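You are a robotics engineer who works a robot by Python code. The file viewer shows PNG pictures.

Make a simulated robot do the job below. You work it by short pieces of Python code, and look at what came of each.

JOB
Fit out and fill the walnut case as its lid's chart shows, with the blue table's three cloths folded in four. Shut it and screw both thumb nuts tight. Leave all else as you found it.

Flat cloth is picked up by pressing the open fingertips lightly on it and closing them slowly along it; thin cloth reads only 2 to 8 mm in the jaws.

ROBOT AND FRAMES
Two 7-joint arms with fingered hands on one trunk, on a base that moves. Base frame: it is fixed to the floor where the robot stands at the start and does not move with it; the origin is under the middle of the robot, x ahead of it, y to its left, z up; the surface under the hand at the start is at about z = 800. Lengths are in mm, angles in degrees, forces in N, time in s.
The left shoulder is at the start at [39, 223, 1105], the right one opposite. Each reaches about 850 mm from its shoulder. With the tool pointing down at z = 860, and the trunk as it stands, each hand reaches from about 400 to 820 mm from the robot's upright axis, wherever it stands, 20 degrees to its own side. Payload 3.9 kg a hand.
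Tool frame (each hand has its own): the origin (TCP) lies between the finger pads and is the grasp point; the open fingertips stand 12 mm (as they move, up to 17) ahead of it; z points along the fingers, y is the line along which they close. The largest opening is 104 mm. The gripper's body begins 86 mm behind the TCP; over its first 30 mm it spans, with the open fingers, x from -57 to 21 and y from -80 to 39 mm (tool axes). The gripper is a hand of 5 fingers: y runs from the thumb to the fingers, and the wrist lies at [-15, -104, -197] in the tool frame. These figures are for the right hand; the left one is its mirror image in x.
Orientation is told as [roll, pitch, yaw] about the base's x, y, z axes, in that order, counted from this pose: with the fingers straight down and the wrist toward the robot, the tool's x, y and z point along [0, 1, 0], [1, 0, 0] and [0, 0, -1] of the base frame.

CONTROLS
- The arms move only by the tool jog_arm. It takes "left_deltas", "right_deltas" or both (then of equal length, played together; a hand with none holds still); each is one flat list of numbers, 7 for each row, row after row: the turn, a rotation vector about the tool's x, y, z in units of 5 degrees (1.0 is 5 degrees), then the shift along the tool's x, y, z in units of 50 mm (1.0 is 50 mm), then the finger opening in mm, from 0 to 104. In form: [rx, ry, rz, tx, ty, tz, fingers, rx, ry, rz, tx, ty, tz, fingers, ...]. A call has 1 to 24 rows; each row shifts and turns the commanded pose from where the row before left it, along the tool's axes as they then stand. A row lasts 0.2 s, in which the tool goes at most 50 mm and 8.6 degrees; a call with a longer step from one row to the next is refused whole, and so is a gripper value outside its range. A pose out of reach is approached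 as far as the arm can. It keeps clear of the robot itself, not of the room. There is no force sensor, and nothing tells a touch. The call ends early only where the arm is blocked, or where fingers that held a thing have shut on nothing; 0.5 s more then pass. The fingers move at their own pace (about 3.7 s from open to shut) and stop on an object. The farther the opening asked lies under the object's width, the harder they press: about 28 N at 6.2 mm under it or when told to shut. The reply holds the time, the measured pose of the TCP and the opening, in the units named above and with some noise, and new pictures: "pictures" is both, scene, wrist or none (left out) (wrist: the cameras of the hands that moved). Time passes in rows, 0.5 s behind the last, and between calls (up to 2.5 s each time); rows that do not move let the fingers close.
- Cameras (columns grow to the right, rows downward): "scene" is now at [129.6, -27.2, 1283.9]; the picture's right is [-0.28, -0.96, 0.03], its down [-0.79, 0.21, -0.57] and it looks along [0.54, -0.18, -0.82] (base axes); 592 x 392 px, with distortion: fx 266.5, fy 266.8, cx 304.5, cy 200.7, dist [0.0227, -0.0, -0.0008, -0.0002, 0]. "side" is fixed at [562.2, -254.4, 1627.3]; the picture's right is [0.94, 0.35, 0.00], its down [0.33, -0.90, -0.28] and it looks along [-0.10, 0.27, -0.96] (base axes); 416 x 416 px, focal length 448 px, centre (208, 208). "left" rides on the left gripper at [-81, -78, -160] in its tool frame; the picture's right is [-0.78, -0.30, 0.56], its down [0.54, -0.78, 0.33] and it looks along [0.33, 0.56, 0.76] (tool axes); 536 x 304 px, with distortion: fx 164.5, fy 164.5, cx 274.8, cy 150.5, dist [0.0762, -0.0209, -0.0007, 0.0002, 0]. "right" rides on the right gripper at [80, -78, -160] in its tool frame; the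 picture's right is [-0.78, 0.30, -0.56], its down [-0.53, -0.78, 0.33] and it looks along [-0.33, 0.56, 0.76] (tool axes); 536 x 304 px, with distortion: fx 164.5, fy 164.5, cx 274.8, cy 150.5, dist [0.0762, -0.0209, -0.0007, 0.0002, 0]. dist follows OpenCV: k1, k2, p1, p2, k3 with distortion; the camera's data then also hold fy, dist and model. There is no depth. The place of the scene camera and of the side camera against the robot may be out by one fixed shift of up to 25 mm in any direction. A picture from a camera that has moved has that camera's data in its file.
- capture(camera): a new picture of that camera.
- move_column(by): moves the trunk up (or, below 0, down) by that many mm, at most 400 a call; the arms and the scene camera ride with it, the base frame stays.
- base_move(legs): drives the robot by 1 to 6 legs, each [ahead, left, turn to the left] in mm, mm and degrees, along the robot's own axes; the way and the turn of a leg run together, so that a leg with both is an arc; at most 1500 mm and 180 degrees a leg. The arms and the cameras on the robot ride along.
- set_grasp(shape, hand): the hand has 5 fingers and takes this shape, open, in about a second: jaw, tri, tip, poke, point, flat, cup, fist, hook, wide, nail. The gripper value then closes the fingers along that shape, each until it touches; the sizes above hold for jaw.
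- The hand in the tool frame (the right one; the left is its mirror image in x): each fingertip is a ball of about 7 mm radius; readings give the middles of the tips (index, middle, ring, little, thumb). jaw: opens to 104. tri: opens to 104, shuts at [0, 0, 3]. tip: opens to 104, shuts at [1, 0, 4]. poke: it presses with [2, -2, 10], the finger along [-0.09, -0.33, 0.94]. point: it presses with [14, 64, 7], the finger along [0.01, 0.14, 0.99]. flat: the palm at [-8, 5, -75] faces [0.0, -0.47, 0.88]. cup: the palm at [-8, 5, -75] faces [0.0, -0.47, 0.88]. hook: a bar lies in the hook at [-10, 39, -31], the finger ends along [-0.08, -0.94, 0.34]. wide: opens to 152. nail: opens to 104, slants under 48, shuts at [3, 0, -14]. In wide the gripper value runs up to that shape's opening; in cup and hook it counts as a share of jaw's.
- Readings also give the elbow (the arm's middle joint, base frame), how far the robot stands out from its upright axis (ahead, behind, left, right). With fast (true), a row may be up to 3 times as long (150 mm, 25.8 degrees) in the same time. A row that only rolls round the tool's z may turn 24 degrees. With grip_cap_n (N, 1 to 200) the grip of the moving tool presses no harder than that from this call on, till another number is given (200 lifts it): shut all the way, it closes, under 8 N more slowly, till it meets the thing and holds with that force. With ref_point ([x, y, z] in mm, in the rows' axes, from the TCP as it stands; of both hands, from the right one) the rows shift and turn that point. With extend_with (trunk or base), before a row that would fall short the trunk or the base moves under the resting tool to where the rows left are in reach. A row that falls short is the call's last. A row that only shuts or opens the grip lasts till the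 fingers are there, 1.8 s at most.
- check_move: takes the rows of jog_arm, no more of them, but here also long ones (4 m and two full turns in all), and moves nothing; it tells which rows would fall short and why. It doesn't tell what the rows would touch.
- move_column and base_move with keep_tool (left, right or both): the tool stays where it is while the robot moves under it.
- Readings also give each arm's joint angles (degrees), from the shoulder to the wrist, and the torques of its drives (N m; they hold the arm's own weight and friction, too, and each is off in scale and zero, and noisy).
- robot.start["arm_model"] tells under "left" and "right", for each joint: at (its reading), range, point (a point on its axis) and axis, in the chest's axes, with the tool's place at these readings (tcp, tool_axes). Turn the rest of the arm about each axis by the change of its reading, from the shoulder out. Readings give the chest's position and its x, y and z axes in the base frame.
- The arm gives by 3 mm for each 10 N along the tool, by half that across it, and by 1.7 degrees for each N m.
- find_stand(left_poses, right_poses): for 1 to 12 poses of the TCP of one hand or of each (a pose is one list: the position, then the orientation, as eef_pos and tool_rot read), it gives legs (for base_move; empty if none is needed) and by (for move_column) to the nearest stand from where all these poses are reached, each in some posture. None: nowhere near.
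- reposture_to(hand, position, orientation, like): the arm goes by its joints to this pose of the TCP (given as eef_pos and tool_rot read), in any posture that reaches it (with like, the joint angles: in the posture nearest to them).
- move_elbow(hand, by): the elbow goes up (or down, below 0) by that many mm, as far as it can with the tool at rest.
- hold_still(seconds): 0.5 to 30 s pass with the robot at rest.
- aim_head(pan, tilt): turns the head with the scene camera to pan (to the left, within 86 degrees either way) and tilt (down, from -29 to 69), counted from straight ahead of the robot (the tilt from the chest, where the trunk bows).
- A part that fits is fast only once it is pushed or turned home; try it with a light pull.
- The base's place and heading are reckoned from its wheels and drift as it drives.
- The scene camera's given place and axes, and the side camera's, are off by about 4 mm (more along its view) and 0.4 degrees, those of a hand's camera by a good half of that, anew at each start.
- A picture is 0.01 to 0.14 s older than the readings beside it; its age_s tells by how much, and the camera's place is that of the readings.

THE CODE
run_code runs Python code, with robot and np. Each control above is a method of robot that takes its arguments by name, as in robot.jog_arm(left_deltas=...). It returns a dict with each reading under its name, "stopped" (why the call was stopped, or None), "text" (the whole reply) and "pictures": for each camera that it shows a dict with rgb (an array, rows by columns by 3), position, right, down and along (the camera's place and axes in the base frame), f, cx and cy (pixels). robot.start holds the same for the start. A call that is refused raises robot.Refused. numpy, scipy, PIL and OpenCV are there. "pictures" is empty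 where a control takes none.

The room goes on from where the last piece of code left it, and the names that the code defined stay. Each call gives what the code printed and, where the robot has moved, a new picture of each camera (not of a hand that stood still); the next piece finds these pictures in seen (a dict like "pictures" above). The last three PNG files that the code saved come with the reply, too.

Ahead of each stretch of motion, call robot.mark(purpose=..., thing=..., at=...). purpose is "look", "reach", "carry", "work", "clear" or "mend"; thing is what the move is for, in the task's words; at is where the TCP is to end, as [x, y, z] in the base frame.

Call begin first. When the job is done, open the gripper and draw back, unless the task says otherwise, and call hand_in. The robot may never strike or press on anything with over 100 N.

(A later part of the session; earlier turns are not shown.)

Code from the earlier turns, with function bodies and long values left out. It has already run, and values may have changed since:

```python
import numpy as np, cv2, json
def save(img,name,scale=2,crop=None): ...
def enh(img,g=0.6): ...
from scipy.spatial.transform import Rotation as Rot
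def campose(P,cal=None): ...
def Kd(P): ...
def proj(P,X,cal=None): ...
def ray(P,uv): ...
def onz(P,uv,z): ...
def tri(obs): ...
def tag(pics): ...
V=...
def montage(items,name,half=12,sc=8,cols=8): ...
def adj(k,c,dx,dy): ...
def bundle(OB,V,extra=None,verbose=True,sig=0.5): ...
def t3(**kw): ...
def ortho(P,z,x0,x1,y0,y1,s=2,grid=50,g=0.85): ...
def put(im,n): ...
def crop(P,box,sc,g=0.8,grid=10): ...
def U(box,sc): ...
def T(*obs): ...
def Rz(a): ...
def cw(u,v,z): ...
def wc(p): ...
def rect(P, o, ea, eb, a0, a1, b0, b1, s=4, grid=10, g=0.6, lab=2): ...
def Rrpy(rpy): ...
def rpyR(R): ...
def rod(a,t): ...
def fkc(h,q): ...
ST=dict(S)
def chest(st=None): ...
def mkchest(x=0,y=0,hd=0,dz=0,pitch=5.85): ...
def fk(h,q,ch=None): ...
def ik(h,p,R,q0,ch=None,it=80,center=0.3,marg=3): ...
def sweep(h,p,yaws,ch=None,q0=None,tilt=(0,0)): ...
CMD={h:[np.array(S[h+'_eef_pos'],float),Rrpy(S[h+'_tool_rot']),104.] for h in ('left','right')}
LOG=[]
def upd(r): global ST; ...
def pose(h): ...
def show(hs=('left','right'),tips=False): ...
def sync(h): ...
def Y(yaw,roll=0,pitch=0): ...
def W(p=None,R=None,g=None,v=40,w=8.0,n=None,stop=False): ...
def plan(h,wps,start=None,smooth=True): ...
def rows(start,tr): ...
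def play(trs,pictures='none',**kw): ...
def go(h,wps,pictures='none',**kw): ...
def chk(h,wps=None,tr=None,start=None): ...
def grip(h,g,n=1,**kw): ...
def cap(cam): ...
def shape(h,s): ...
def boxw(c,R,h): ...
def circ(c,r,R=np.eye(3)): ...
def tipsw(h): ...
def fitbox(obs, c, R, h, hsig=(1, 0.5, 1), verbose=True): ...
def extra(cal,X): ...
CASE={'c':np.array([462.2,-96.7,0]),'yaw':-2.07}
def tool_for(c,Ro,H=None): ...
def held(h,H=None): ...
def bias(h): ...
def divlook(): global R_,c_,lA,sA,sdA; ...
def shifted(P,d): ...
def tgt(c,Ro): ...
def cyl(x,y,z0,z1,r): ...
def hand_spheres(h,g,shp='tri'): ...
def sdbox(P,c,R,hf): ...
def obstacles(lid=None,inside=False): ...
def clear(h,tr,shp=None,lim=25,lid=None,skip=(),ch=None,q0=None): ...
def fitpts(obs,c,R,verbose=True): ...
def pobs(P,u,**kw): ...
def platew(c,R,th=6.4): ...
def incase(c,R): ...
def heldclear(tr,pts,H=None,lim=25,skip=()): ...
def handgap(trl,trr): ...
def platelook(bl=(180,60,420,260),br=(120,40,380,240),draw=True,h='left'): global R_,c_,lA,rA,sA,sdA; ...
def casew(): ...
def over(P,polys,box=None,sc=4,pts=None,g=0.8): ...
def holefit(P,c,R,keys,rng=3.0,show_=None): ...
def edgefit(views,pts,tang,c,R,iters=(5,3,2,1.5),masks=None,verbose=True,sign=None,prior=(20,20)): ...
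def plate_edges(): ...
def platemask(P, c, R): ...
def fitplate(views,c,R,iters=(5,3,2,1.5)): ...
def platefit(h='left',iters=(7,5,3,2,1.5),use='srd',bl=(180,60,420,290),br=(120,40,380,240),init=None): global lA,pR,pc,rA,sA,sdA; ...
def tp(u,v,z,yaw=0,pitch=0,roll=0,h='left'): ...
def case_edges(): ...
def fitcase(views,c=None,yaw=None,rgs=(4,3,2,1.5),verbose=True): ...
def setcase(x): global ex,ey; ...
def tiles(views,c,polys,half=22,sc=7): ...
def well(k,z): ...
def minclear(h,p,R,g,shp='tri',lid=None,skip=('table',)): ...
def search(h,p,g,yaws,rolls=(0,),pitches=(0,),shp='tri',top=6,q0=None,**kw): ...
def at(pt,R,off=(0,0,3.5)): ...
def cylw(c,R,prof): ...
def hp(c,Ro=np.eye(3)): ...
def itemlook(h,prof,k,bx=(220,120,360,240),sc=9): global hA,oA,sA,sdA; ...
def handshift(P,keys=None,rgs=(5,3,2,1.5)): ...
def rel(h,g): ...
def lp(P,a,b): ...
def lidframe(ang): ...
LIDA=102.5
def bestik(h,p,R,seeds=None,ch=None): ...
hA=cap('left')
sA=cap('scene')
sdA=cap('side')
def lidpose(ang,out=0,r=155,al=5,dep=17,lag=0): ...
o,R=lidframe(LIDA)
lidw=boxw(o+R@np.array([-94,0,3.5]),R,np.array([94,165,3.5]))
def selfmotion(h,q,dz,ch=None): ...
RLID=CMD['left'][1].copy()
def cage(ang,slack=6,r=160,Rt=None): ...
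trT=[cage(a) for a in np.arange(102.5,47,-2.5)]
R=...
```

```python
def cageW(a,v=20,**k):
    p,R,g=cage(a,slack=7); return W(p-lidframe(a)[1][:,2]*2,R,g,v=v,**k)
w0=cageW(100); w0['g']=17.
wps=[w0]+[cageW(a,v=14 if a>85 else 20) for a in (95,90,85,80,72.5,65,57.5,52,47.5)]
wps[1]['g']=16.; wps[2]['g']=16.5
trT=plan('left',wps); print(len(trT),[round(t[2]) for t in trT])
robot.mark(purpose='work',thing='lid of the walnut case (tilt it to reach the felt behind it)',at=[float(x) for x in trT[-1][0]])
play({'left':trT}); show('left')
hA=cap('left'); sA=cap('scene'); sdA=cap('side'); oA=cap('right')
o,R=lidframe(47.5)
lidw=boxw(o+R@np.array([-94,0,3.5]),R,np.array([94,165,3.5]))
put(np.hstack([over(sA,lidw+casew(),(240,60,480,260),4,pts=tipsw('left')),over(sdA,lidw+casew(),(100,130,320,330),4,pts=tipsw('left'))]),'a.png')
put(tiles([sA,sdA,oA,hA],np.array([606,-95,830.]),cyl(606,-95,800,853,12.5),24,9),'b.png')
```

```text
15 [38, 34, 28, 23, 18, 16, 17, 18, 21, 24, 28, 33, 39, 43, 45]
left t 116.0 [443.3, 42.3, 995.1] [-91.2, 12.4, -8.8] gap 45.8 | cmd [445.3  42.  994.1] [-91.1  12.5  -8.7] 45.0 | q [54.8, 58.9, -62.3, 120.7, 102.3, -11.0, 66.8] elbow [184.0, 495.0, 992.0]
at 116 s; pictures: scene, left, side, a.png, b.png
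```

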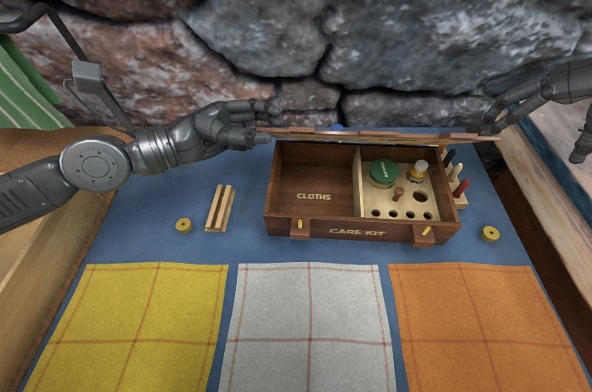

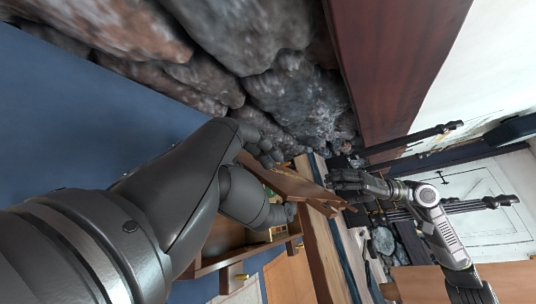

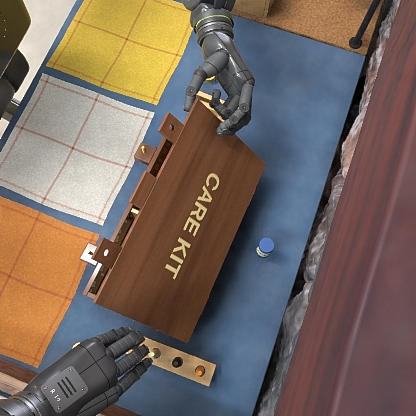

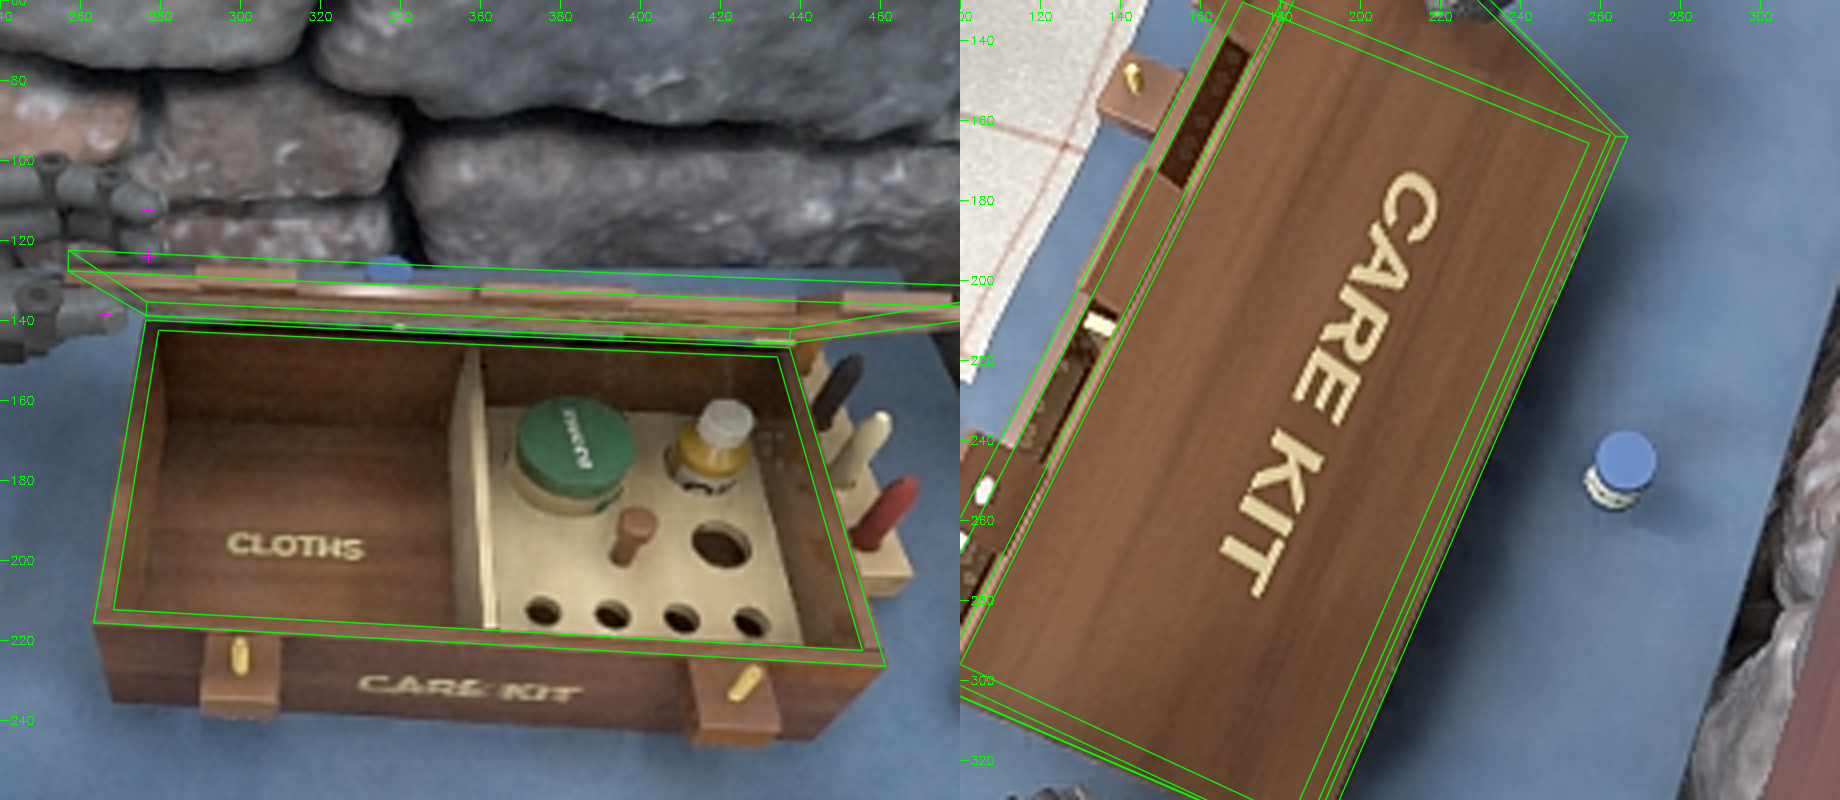

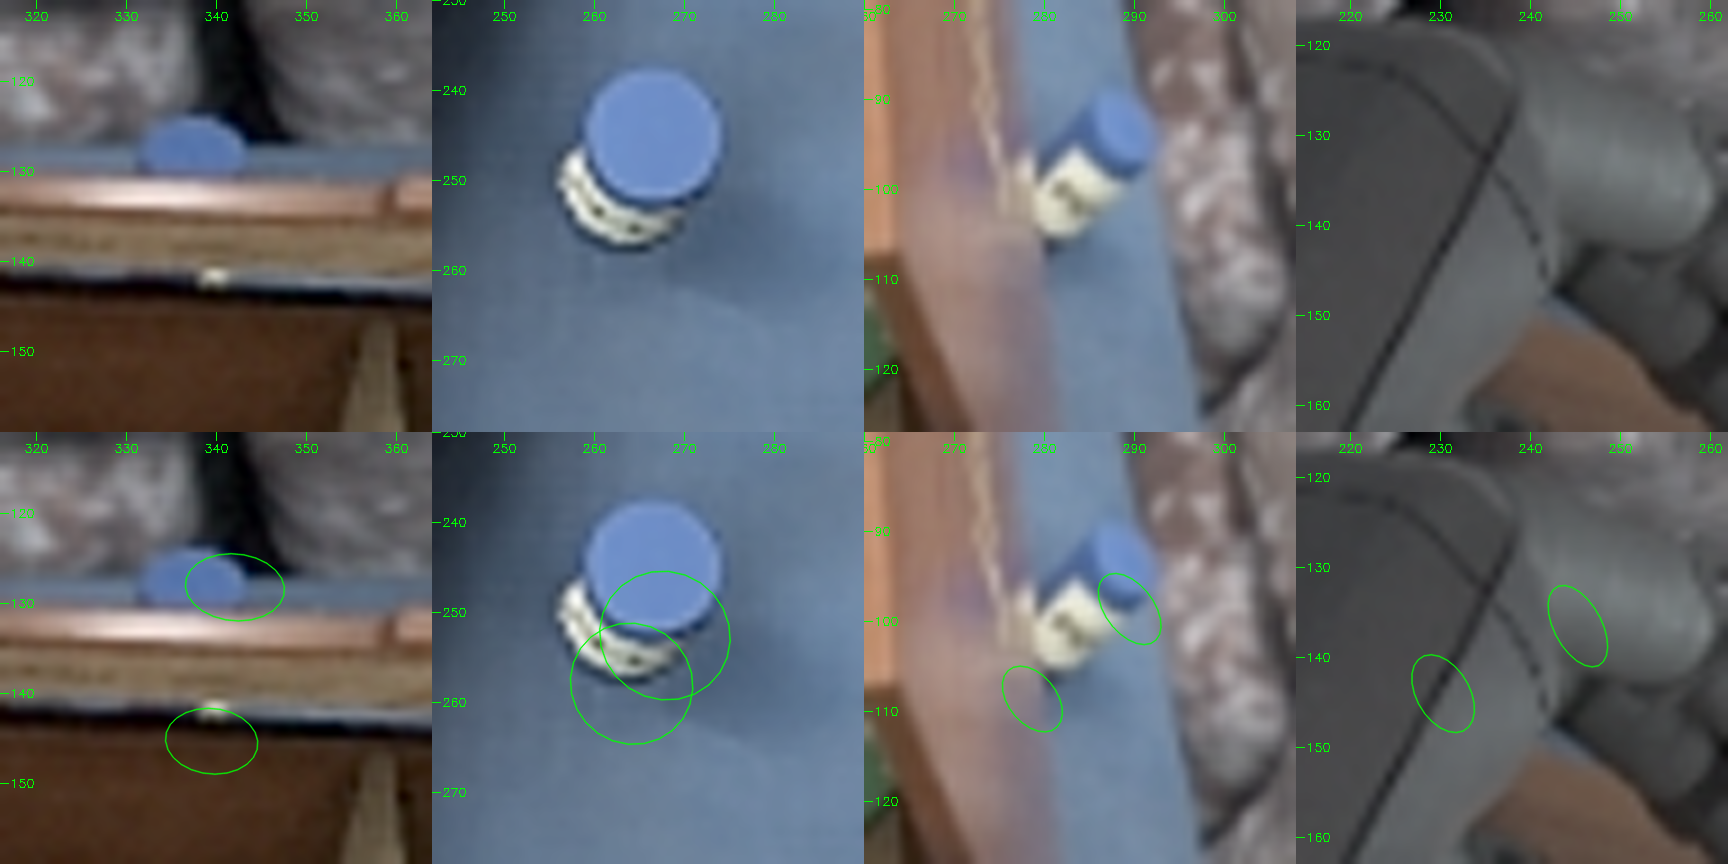

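```python
V['s6']=sA;V['sd6']=sdA;V['r6']=oA
X,e=tri([(sA,(337.7,127.6)),(sdA,(266.7,245.0)),(oA,(288.8,93.3))]); print(X,e)
put(tiles([sA,sdA,oA],X-[0,0,20],cyl(X[0],X[1],800,X[2],12.7),16,14),'b.png')
FELT=X.copy()
LA=46.5
G0=np.array([X[0],X[1],X[2]-9])
res=[]
for yaw in range(40,101,10):
  for roll in (-12,-6,0):
    for pitch in (-6,0,6):
      R=Y(yaw,roll,pitch); p=at(G0,R); m=minclear('right',p,R,48,lid=LA); res.append((m[0][0]-0.3*(abs(roll)+abs(pitch)),yaw,roll,pitch,m[:3]))
for r_ in sorted(res,reverse=True)[:8]: print(r_)
print('place')
for roll in (-10,-6,0):
  for yaw in (-30,-15,0,15,30,45,60,75):
    R=Y(yaw,roll,0); p=at(well('felt',806.3+X[2]-800-9+1),R); print(roll,yaw,minclear('right',p,R,34,lid=LIDA)[:3],round(bestik('right',p,R)[2]))
```

```text
[599.7 -84.4 860. ] 0.2420723869605581
(19.599999999999998, 90, -6, 0, [(21.4, 'wall', 'curled'), (25.9, 'beam', 'wrist'), (29.6, 'lid', 'finger')])
(17.799999999999997, 90, -6, -6, [(21.4, 'wall', 'curled'), (30.7, 'lid', 'finger'), (34.9, 'beam', 'wrist')])
(16.700000000000003, 90, -12, 6, [(22.1, 'lid', 'cam'), (26.8, 'wall', 'curled'), (31.0, 'back', 'finger')])
(15.8, 80, -6, 0, [(17.6, 'wall', 'curled'), (26.8, 'lid', 'cam'), (39.3, 'beam', 'wrist')])
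(15.6, 90, -6, 6, [(19.2, 'beam', 'wrist'), (21.4, 'wall', 'curled'), (27.9, 'lid', 'finger')])
(15.000000000000002, 80, -6, -6, [(18.6, 'wall', 'curled'), (18.7, 'lid', 'cam'), (42.2, 'back', 'thumb')])
(14.900000000000002, 100, -12, -6, [(20.3, 'lid', 'finger'), (22.4, 'wall', 'wrist'), (28.0, 'back', 'finger')])
(13.700000000000001, 90, -12, 0, [(17.3, 'lid', 'cam'), (26.8, 'wall', 'curled'), (33.2, 'back', 'finger')])
place
-10 -30 [(-1.6, 'oilcap', 'finger'), (0.1, 'rwall', 'finger'), (5.6, 'oil', 'finger')] 18
-10 -15 [(-2.0, 'oilcap', 'finger'), (5.4, 'oil', 'finger'), (7.2, 'rwall', 'finger')] 14
-10 0 [(-0.1, 'oilcap', 'finger'), (6.2, 'oil', 'finger'), (13.6, 'rwall', 'finger')] 12
-10 15 [(-0.8, 'oilcap', 'finger'), (8.1, 'oil', 'finger'), (12.9, 'rwall', 'thumb')] 12
-10 30 [(0.6, 'oilcap', 'finger'), (6.1, 'rwall', 'thumb'), (8.2, 'oil', 'finger')] 14
-10 45 [(0.2, 'rwall', 'thumb'), (6.3, 'oilcap', 'finger'), (9.4, 'oil', 'finger')] 17
-10 60 [(-4.3, 'rwall', 'thumb'), (7.2, 'knob', 'finger'), (11.9, 'oil', 'finger')] 22
-10 75 [(-7.1, 'rwall', 'thumb'), (4.6, 'knob', 'finger'), (16.4, 'wax', 'finger')] 28
-6 -30 [(-1.3, 'oilcap', 'finger'), (-0.6, 'rwall', 'finger'), (6.1, 'oil', 'finger')] 16
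-6 -15 [(-1.9, 'oilcap', 'finger'), (5.9, 'oil', 'finger'), (6.4, 'rwall', 'finger')] 13
-6 0 [(-0.2, 'oilcap', 'finger'), (6.7, 'oil', 'finger'), (13.5, 'rwall', 'finger')] 12
-6 15 [(-1.1, 'oilcap', 'finger'), (7.5, 'oil', 'finger'), (12.1, 'rwall', 'thumb')] 13
-6 30 [(0.1, 'oilcap', 'finger'), (5.3, 'rwall', 'thumb'), (7.7, 'oil', 'finger')] 16
-6 45 [(-0.3, 'rwall', 'thumb'), (5.4, 'oilcap', 'finger'), (8.8, 'oil', 'finger')] 20
-6 60 [(-4.6, 'rwall', 'thumb'), (8.1, 'knob', 'finger'), (11.4, 'oil', 'finger')] 25
-6 75 [(-7.3, 'rwall', 'thumb'), (5.1, 'knob', 'finger'), (16.0, 'wax', 'finger')] 31
0 -30 [(-1.7, 'rwall', 'finger'), (-0.7, 'oilcap', 'finger'), (6.8, 'oil', 'finger')] 14
0 -15 [(-1.6, 'oilcap', 'finger'), (5.1, 'rwall', 'finger'), (6.7, 'oil', 'finger')] 12
0 0 [(-0.2, 'oilcap', 'finger'), (7.5, 'oil', 'finger'), (13.2, 'rwall', 'finger')] 12
0 15 [(-1.5, 'oilcap', 'finger'), (6.7, 'oil', 'finger'), (10.3, 'rwall', 'thumb')] 15
0 30 [(-0.5, 'oilcap', 'finger'), (3.7, 'rwall', 'thumb'), (6.8, 'oil', 'finger')] 19
0 45 [(-1.0, 'rwall', 'thumb'), (4.2, 'oilcap', 'finger'), (8.0, 'oil', 'finger')] 24
0 60 [(-5.1, 'rwall', 'thumb'), (9.4, 'knob', 'finger'), (10.7, 'oil', 'finger')] 30
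0 75 [(-7.5, 'rwall', 'thumb'), (6.0, 'knob', 'finger'), (15.4, 'wax', 'finger')] 36
at 116 s; pictures: b.png
```

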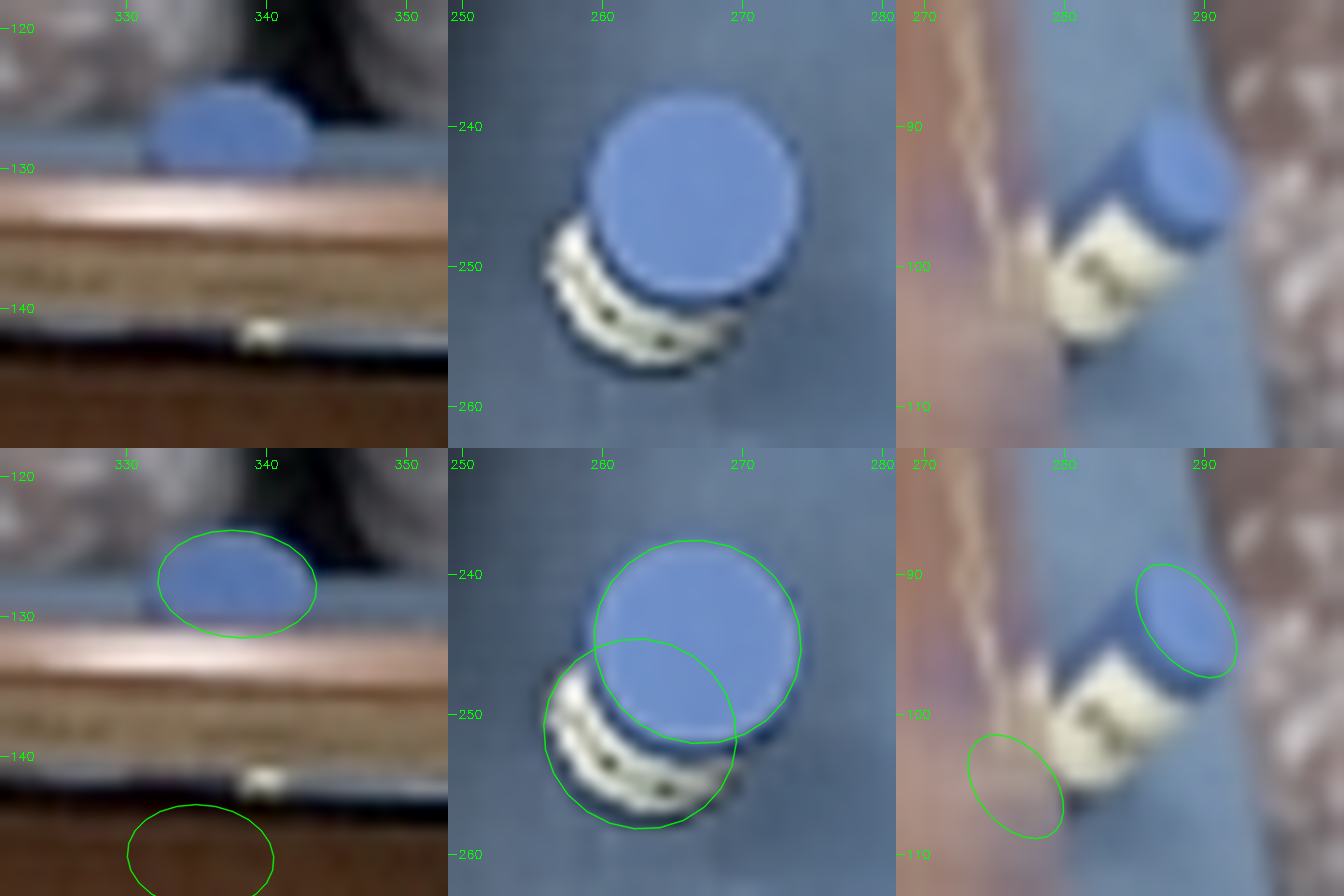

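```python
FELT=np.array([599.5,-84.4,860.]); FELTP=[(0,12.9),(60,12.9)]
def jpath(h,q0,q1,g,n=16,ch=None):
    out=[]
    for t in np.linspace(0,1,n):
        q=np.array(q0)*(1-t)+np.array(q1)*t; p,R,J=fk(h,q,ch); out.append((p,R,g,J))
    return out
q0=np.array(ST['right_joint angles'])
for tgt,yaw in (([545,-330,985],70),([520,-380,1000],60),([560,-260,1000],75),([480,-420,1000],50)):
    R=Y(yaw,-8); q1,e,m=bestik('right',np.array(tgt,float),R,seeds=[np.array([85,55,-85,85,100,-45,-30.])])
    jp=jpath('right',q0,q1,104)
    print(tgt,np.round(q1),round(e),round(m)); print('  ',[np.round(a[0]).astype(int).tolist() for a in jp[::3]]); print('  ',sorted([minclear('right',a[0],a[1],104,lid=LA)[0] for a in jp])[:2],[np.round(a[3][3]).astype(int).tolist() for a in jp[::5]])
RF=Y(85,-8)
print(chk('right',[W([545,-330,985],Y(70,-8),48),W([590,-110,930],RF),W(at(FELT-[0,0,8],RF))]))
```

```text
[545, -330, 985] [ 97.  61. -78.  80. 113. -74. -54.] 0 41
   [[428, -343, 978], [426, -412, 974], [435, -430, 952], [465, -404, 937], [506, -361, 946], [545, -330, 985]]
   [(5.5, 'lid', 'finger'), (35.2, 'lid', 'finger')] [[100, -534, 1191], [56, -551, 1117], [118, -538, 1062], [212, -501, 1114]]
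[520, -380, 1000] [ 99.  70. -78.  85. 111. -74. -47.] 0 41
   [[428, -343, 978], [424, -410, 981], [429, -436, 968], [452, -426, 957], [486, -399, 965], [520, -380, 1000]]
   [(5.5, 'lid', 'finger'), (33.8, 'lid', 'finger')] [[100, -534, 1191], [52, -550, 1132], [94, -546, 1082], [170, -523, 1118]]
[560, -260, 1000] [ 99.  53. -79.  80. 112. -74. -51.] 0 41
   [[428, -343, 978], [426, -410, 971], [441, -414, 946], [479, -369, 933], [523, -306, 951], [560, -260, 1000]]
   [(5.5, 'lid', 'finger'), (31.1, 'lid', 'finger')] [[100, -534, 1191], [60, -550, 1102], [143, -528, 1046], [250, -473, 1123]]
[480, -420, 1000] [100.  80. -78.  93. 108. -72. -39.] 0 43
   [[428, -343, 978], [421, -405, 986], [419, -436, 981], [431, -440, 974], [454, -429, 978], [480, -420, 1000]]
   [(5.5, 'lid', 'finger'), (30.9, 'lid', 'finger')] [[100, -534, 1191], [47, -548, 1151], [64, -550, 1105], [116, -542, 1115]]
right hand would fall short: row 17, 18, 19, 20 (row 17: joint 1, 2 at its end (1 is at the shoulder); short by 4.0 mm and 0.0 degrees; another posture of the arm reaches the last pose; with extend_with the robot looks for a place from which the rows are in reach)
right fingertips at the last pose, as now bent (base frame): [[598.0, -26.0, 853.0], [615.0, -26.0, 854.0], [631.0, -27.0, 861.0], [643.0, -30.0, 881.0], [593.0, -142.0, 855.0]]
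at 116 s; pictures: scene, side
```

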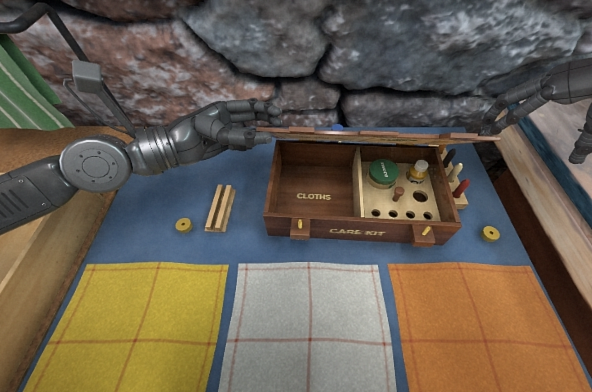

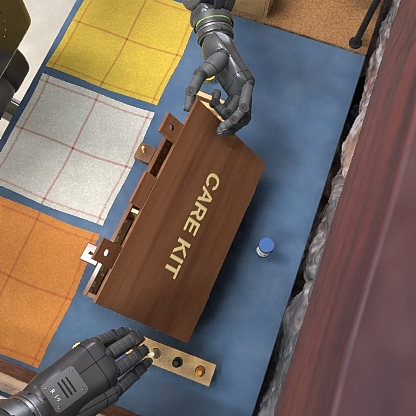

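```python
GF=at(FELT-[0,0,8],RF)
robot.mark(purpose='reach',thing='felt roll',at=[float(x) for x in GF])
go('right',[W([445,-390,995],Y(60,-4),v=30)])
shape('right','tri')
tgt=np.array([548,-325,995.]); R=Y(70,-8); q1,e,m=bestik('right',tgt,R,seeds=[np.array([85,55,-85,85,100,-45,-30.])])
r=upd(robot.reposture_to(hand='right',position=[float(x) for x in tgt],orientation=[float(x) for x in rpyR(R)],like=[float(x) for x in q1]))
CMD['right'][0]=tgt; CMD['right'][1]=R
show('right'); print(bias('right')[0])
trR=plan('right',[W([590,-190,965],RF,70,v=40),W(GF+[0,-3,50],RF,52,v=35),W(GF+[0,0,28],v=18,g=48)])
clear('right',trR,lid=LA); print(len(trR),chk('right',tr=trR+[(GF,RF,48)]))
```

```text
right t 122.4 [548.3, -324.8, 994.4] [-7.8, -0.1, 69.8] gap 97.7 | cmd [ 548. -325.  995.] [-8.  0. 70.] 104.0 | q [95.0, 60.0, -72.6, 80.2, 110.5, -76.7, -52.1] elbow [219.0, -497.0, 1109.0]
[ 0.3  0.2 -0.6]
ik err 0.0 margin 38 end q [ 87.  29. -79.  70. 104. -63. -53.] {'lid': (20.5, 'forearm', 12), 'wall': (21.3, 'curled', 12), 'beam': (18.6, 'wrist', 10)}
13 every row is in reach
right fingertips at the last pose, as now bent (base frame): [[596.0, -27.0, 851.0], [614.0, -26.0, 853.0], [615.0, -93.0, 913.0], [626.0, -95.0, 921.0], [594.0, -143.0, 853.0]]
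at 123 s; pictures: scene, right, side
```

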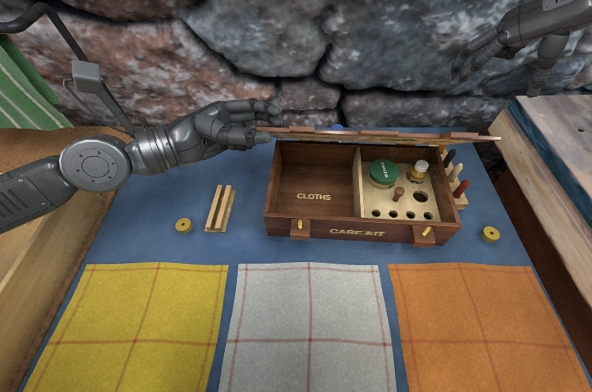

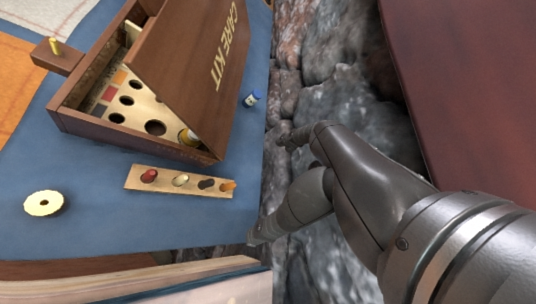

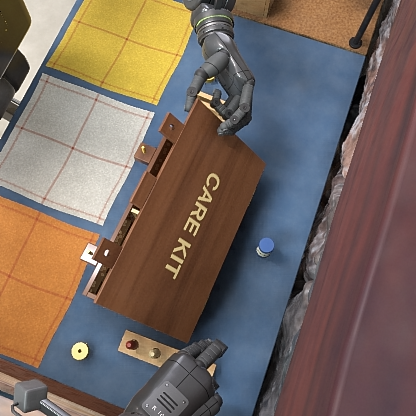

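```python
V['r7']=seen['right']; V['r7']['kind']='right'
full=trR+plan('right',[W(GF,v=15)],start=trR[-1])
for la in (46.5,42,38,34,30): print(la,end=' '); q=clear('right',full,lid=la,lim=45)
print(np.round(fk('right',q)[2]))
for rot in (8,12,16):
  Rt=lidpose(102.5-rot)[1]; p,R,g=cage(36,slack=5,Rt=Rt); q,e,m=ik('left',p,R,ST['left_joint angles']); print(rot,p,g,np.round(fk('left',q)[2][3:6]).tolist(),m)
```

```text
46.5 ik err 0.0 margin 38 end q [ 85.  29. -80.  69. 103. -61. -55.] {'lid': (4.1, 'forearm', 16), 'lugs': (36.2, 'forearm', 16), 'wall': (21.3, 'curled', 16), 'beam': (18.6, 'wrist', 10), 'table': (43.2, 'finger', 16), 'back': (39.9, 'finger', 16)}
42 ik err 0.0 margin 38 end q [ 85.  29. -80.  69. 103. -61. -55.] {'lid': (17.9, 'forearm', 16), 'wall': (21.3, 'curled', 16), 'beam': (18.6, 'wrist', 10), 'table': (43.2, 'finger', 16), 'back': (39.9, 'finger', 16)}
38 ik err 0.0 margin 38 end q [ 85.  29. -80.  69. 103. -61. -55.] {'lid': (30.2, 'forearm', 16), 'wall': (21.3, 'curled', 16), 'beam': (18.6, 'wrist', 10), 'table': (43.2, 'finger', 16), 'back': (39.9, 'finger', 16)}
34 ik err 0.0 margin 38 end q [ 85.  29. -80.  69. 103. -61. -55.] {'lid': (33.7, 'finger', 16), 'wall': (21.3, 'curled', 16), 'beam': (18.6, 'wrist', 10), 'table': (43.2, 'finger', 16), 'back': (39.9, 'finger', 16)}
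30 ik err 0.0 margin 38 end q [ 85.  29. -80.  69. 103. -61. -55.] {'lid': (34.1, 'finger', 16), 'wall': (21.3, 'curled', 16), 'beam': (18.6, 'wrist', 10), 'table': (43.2, 'finger', 16), 'back': (39.9, 'finger', 16)}
[[  39. -153. 1106.]
 [  39. -223. 1106.]
 [ 124. -270. 1089.]
 [ 331. -363. 1051.]
 [ 418. -317. 1049.]
 [ 577. -187. 1053.]
 [ 586. -155. 1009.]]
8 [424.5  43.3 972.6] 47.0 [[158.0, 488.0, 952.0], [229.0, 420.0, 949.0], [350.0, 254.0, 964.0]] 22.31335031022408
12 [424.4  43.3 972.5] 40.5 [[150.0, 479.0, 932.0], [223.0, 414.0, 933.0], [350.0, 254.0, 958.0]] 23.015964166971116
16 [424.4  43.3 972.4] 35.5 [[142.0, 469.0, 914.0], [218.0, 407.0, 918.0], [352.0, 254.0, 952.0]] 23.813564476716266
at 123 s; pictures: none, as the robot has not moved
```

```python
def cage(ang,slack=6,r=160,Rt=None):
    Rt=RLID if Rt is None else Rt
    o,R=lidframe(ang); n=Rt.T@R[:,2]
    for g in np.arange(13,95,0.5):
        tips=np.array([[-8.9,g/2+6.8,3.6],[7.3,g/2+6.8,4.1],[0.5,-g/2-7.5,3.1]]); d=tips@n
        free=d[:2].min()-d[2]-14-7
        if free>=slack: break
    mid=(d[:2].min()+d[2])/2
    c=o+R@np.array([-r,165-17,3.5])
    return c-Rt@np.array([0,0,3.5])+R[:,2]*(3.5*n[2]-mid)-np.array([-1.6,0.1,1.1]),Rt,float(g)
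trT=plan('left',[cageW(44,v=10),cageW(41,v=10),cageW(39,v=10)]); print([(np.round(t[0]).tolist(),round(t[2])) for t in trT]); q=clear('left',trT,lid=38)
LA=38
play({'left':trT,'right':trR}); show()
hA=cap('right'); sA=cap('scene'); sdA=cap('side')
fw=cylw(FELT-[0,0,60],np.eye(3),FELTP)
bx=(200,120,340,240)
put(np.hstack([crop(hA,bx,7,0.65),over(hA,fw,bx,7,pts=tipsw('right'),g=0.65)]),'a.png')
print(bias('right')[0])
```

```text
[([443.0, 42.0, 992.0], 47), ([438.0, 42.0, 988.0], 51), ([434.0, 43.0, 983.0], 56), ([430.0, 43.0, 979.0], 61), ([429.0, 43.0, 978.0], 62)]
ik err 0.0 margin 22 end q [ 52.  60. -64. 122. 102.  -8.  65.] {'lid': (-8.3, 'thumb', 1)}
left t 128.4 [427.2, 43.7, 978.8] [-91.4, 12.4, -8.8] gap 62.1 | cmd [428.7  43.  977.5] [-91.1  12.5  -8.7] 62.5 | q [51.9, 60.4, -63.4, 122.9, 101.7, -8.1, 64.8] elbow [173.0, 499.0, 990.0]
right t 128.4 [598.7, -84.2, 883.4] [-8.0, 0.0, 84.9] gap 48.8 | cmd [599.  -84.4 883.5] [-8.  0. 85.] 48.0 | q [87.3, 29.5, -79.4, 70.5, 103.7, -62.8, -52.4] elbow [331.0, -367.0, 1067.0]
[-0.3  0.2 -0.1]
at 128 s; pictures: scene, right, left, side, a.png
```

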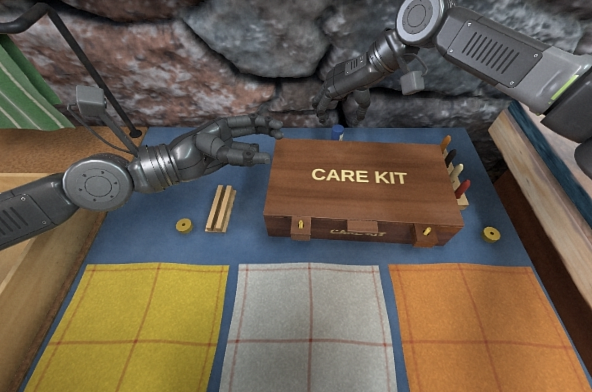

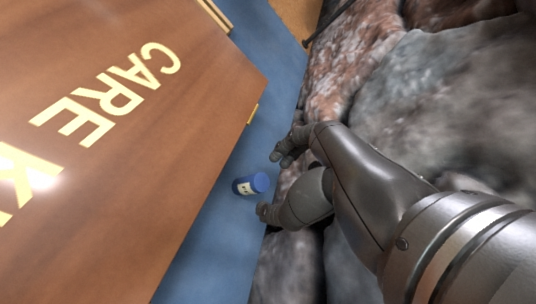

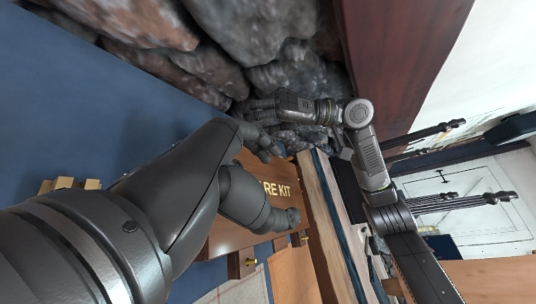

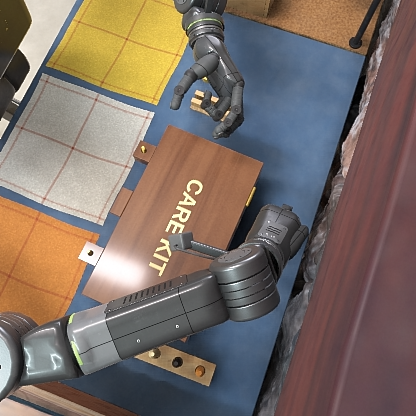

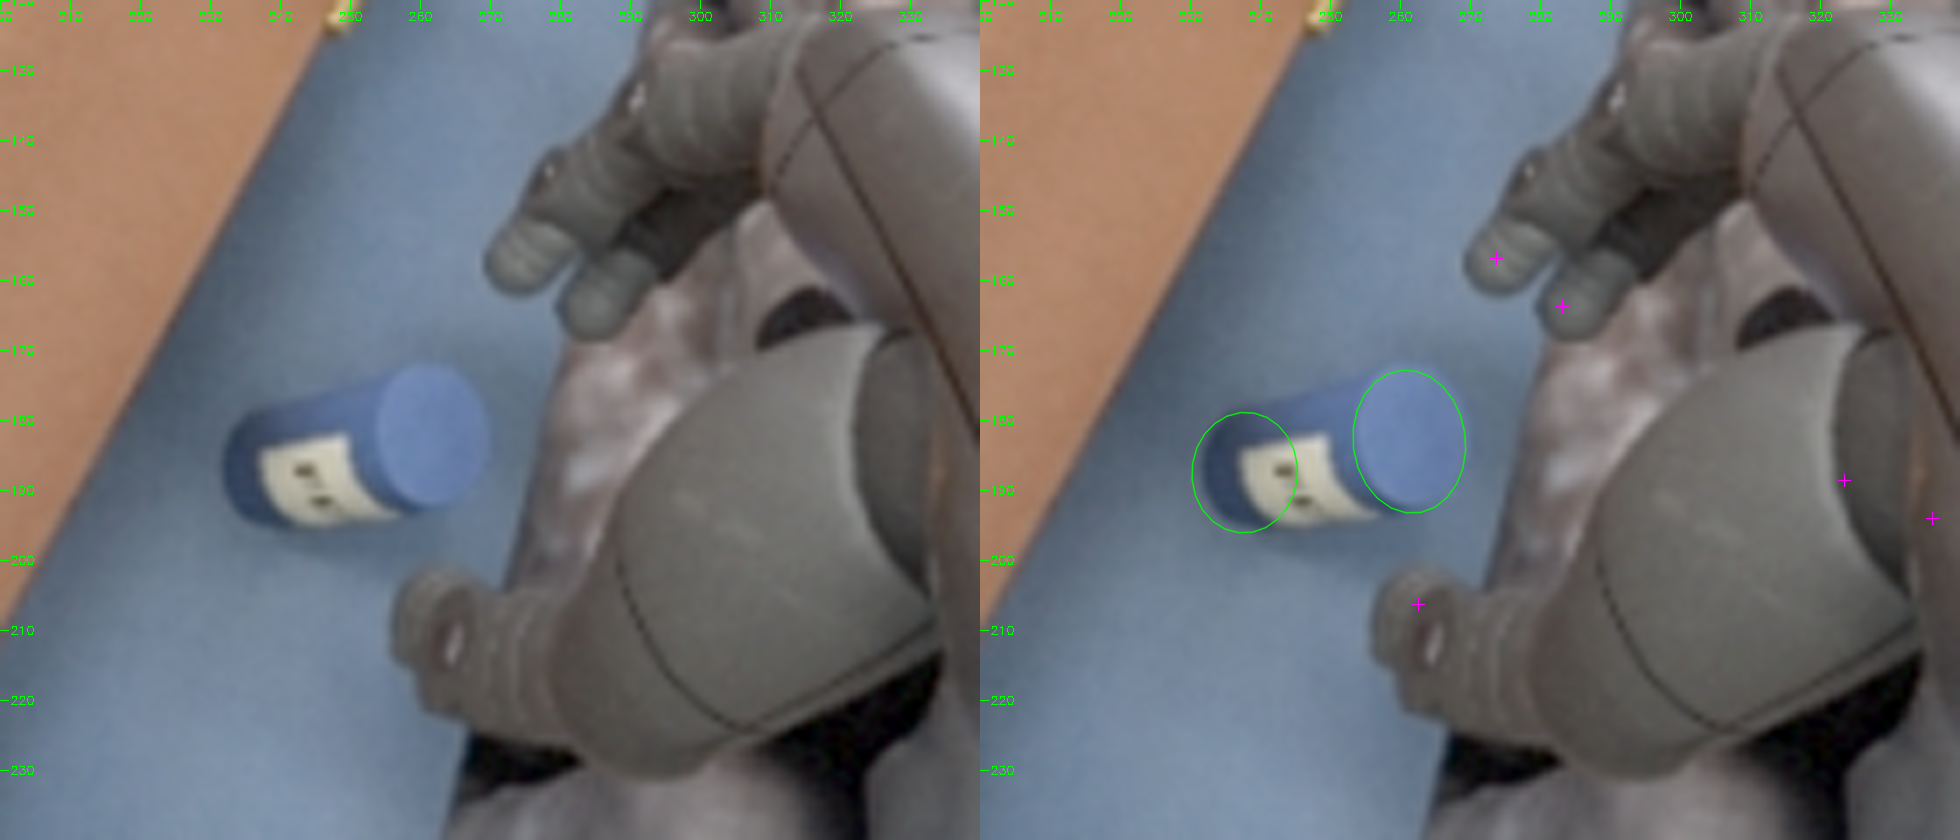

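```python
o,R=lidframe(39); print('thumb in lid frame',R.T@(tipsw('left')[4]-o))
lA=cap('left'); V['s8']=sA;V['sd8']=sdA;V['r8']=hA;V['l8']=lA
x=fitcase([sA,sdA,lA])
print(CASE)
Rc=Rz(CASE['yaw'])
ims=[rect(P,cw(0,0,881),Rc[:,1],Rc[:,0],-180,180,-140,-70,s=5) for P in (sA,sdA,lA)]+[rect(P,cw(0,0,877),Rc[:,1],Rc[:,0],-180,180,70,120,s=5) for P in (sA,sdA,hA)]
put(np.vstack(ims),'a.png')
put(np.hstack([crop(sA,(280,205,450,255),8)]),'b.png')
```

```text
thumb in lid frame [-195.8  151.8  -11.9]
case [442.85, -107.72, -3.69] [54, 40, 10] px 0.34
{'c': array([ 443.9, -109.7,    0. ]), 'yaw': np.float64(-3.5759532953850983)}
at 128 s; pictures: a.png, b.png
```

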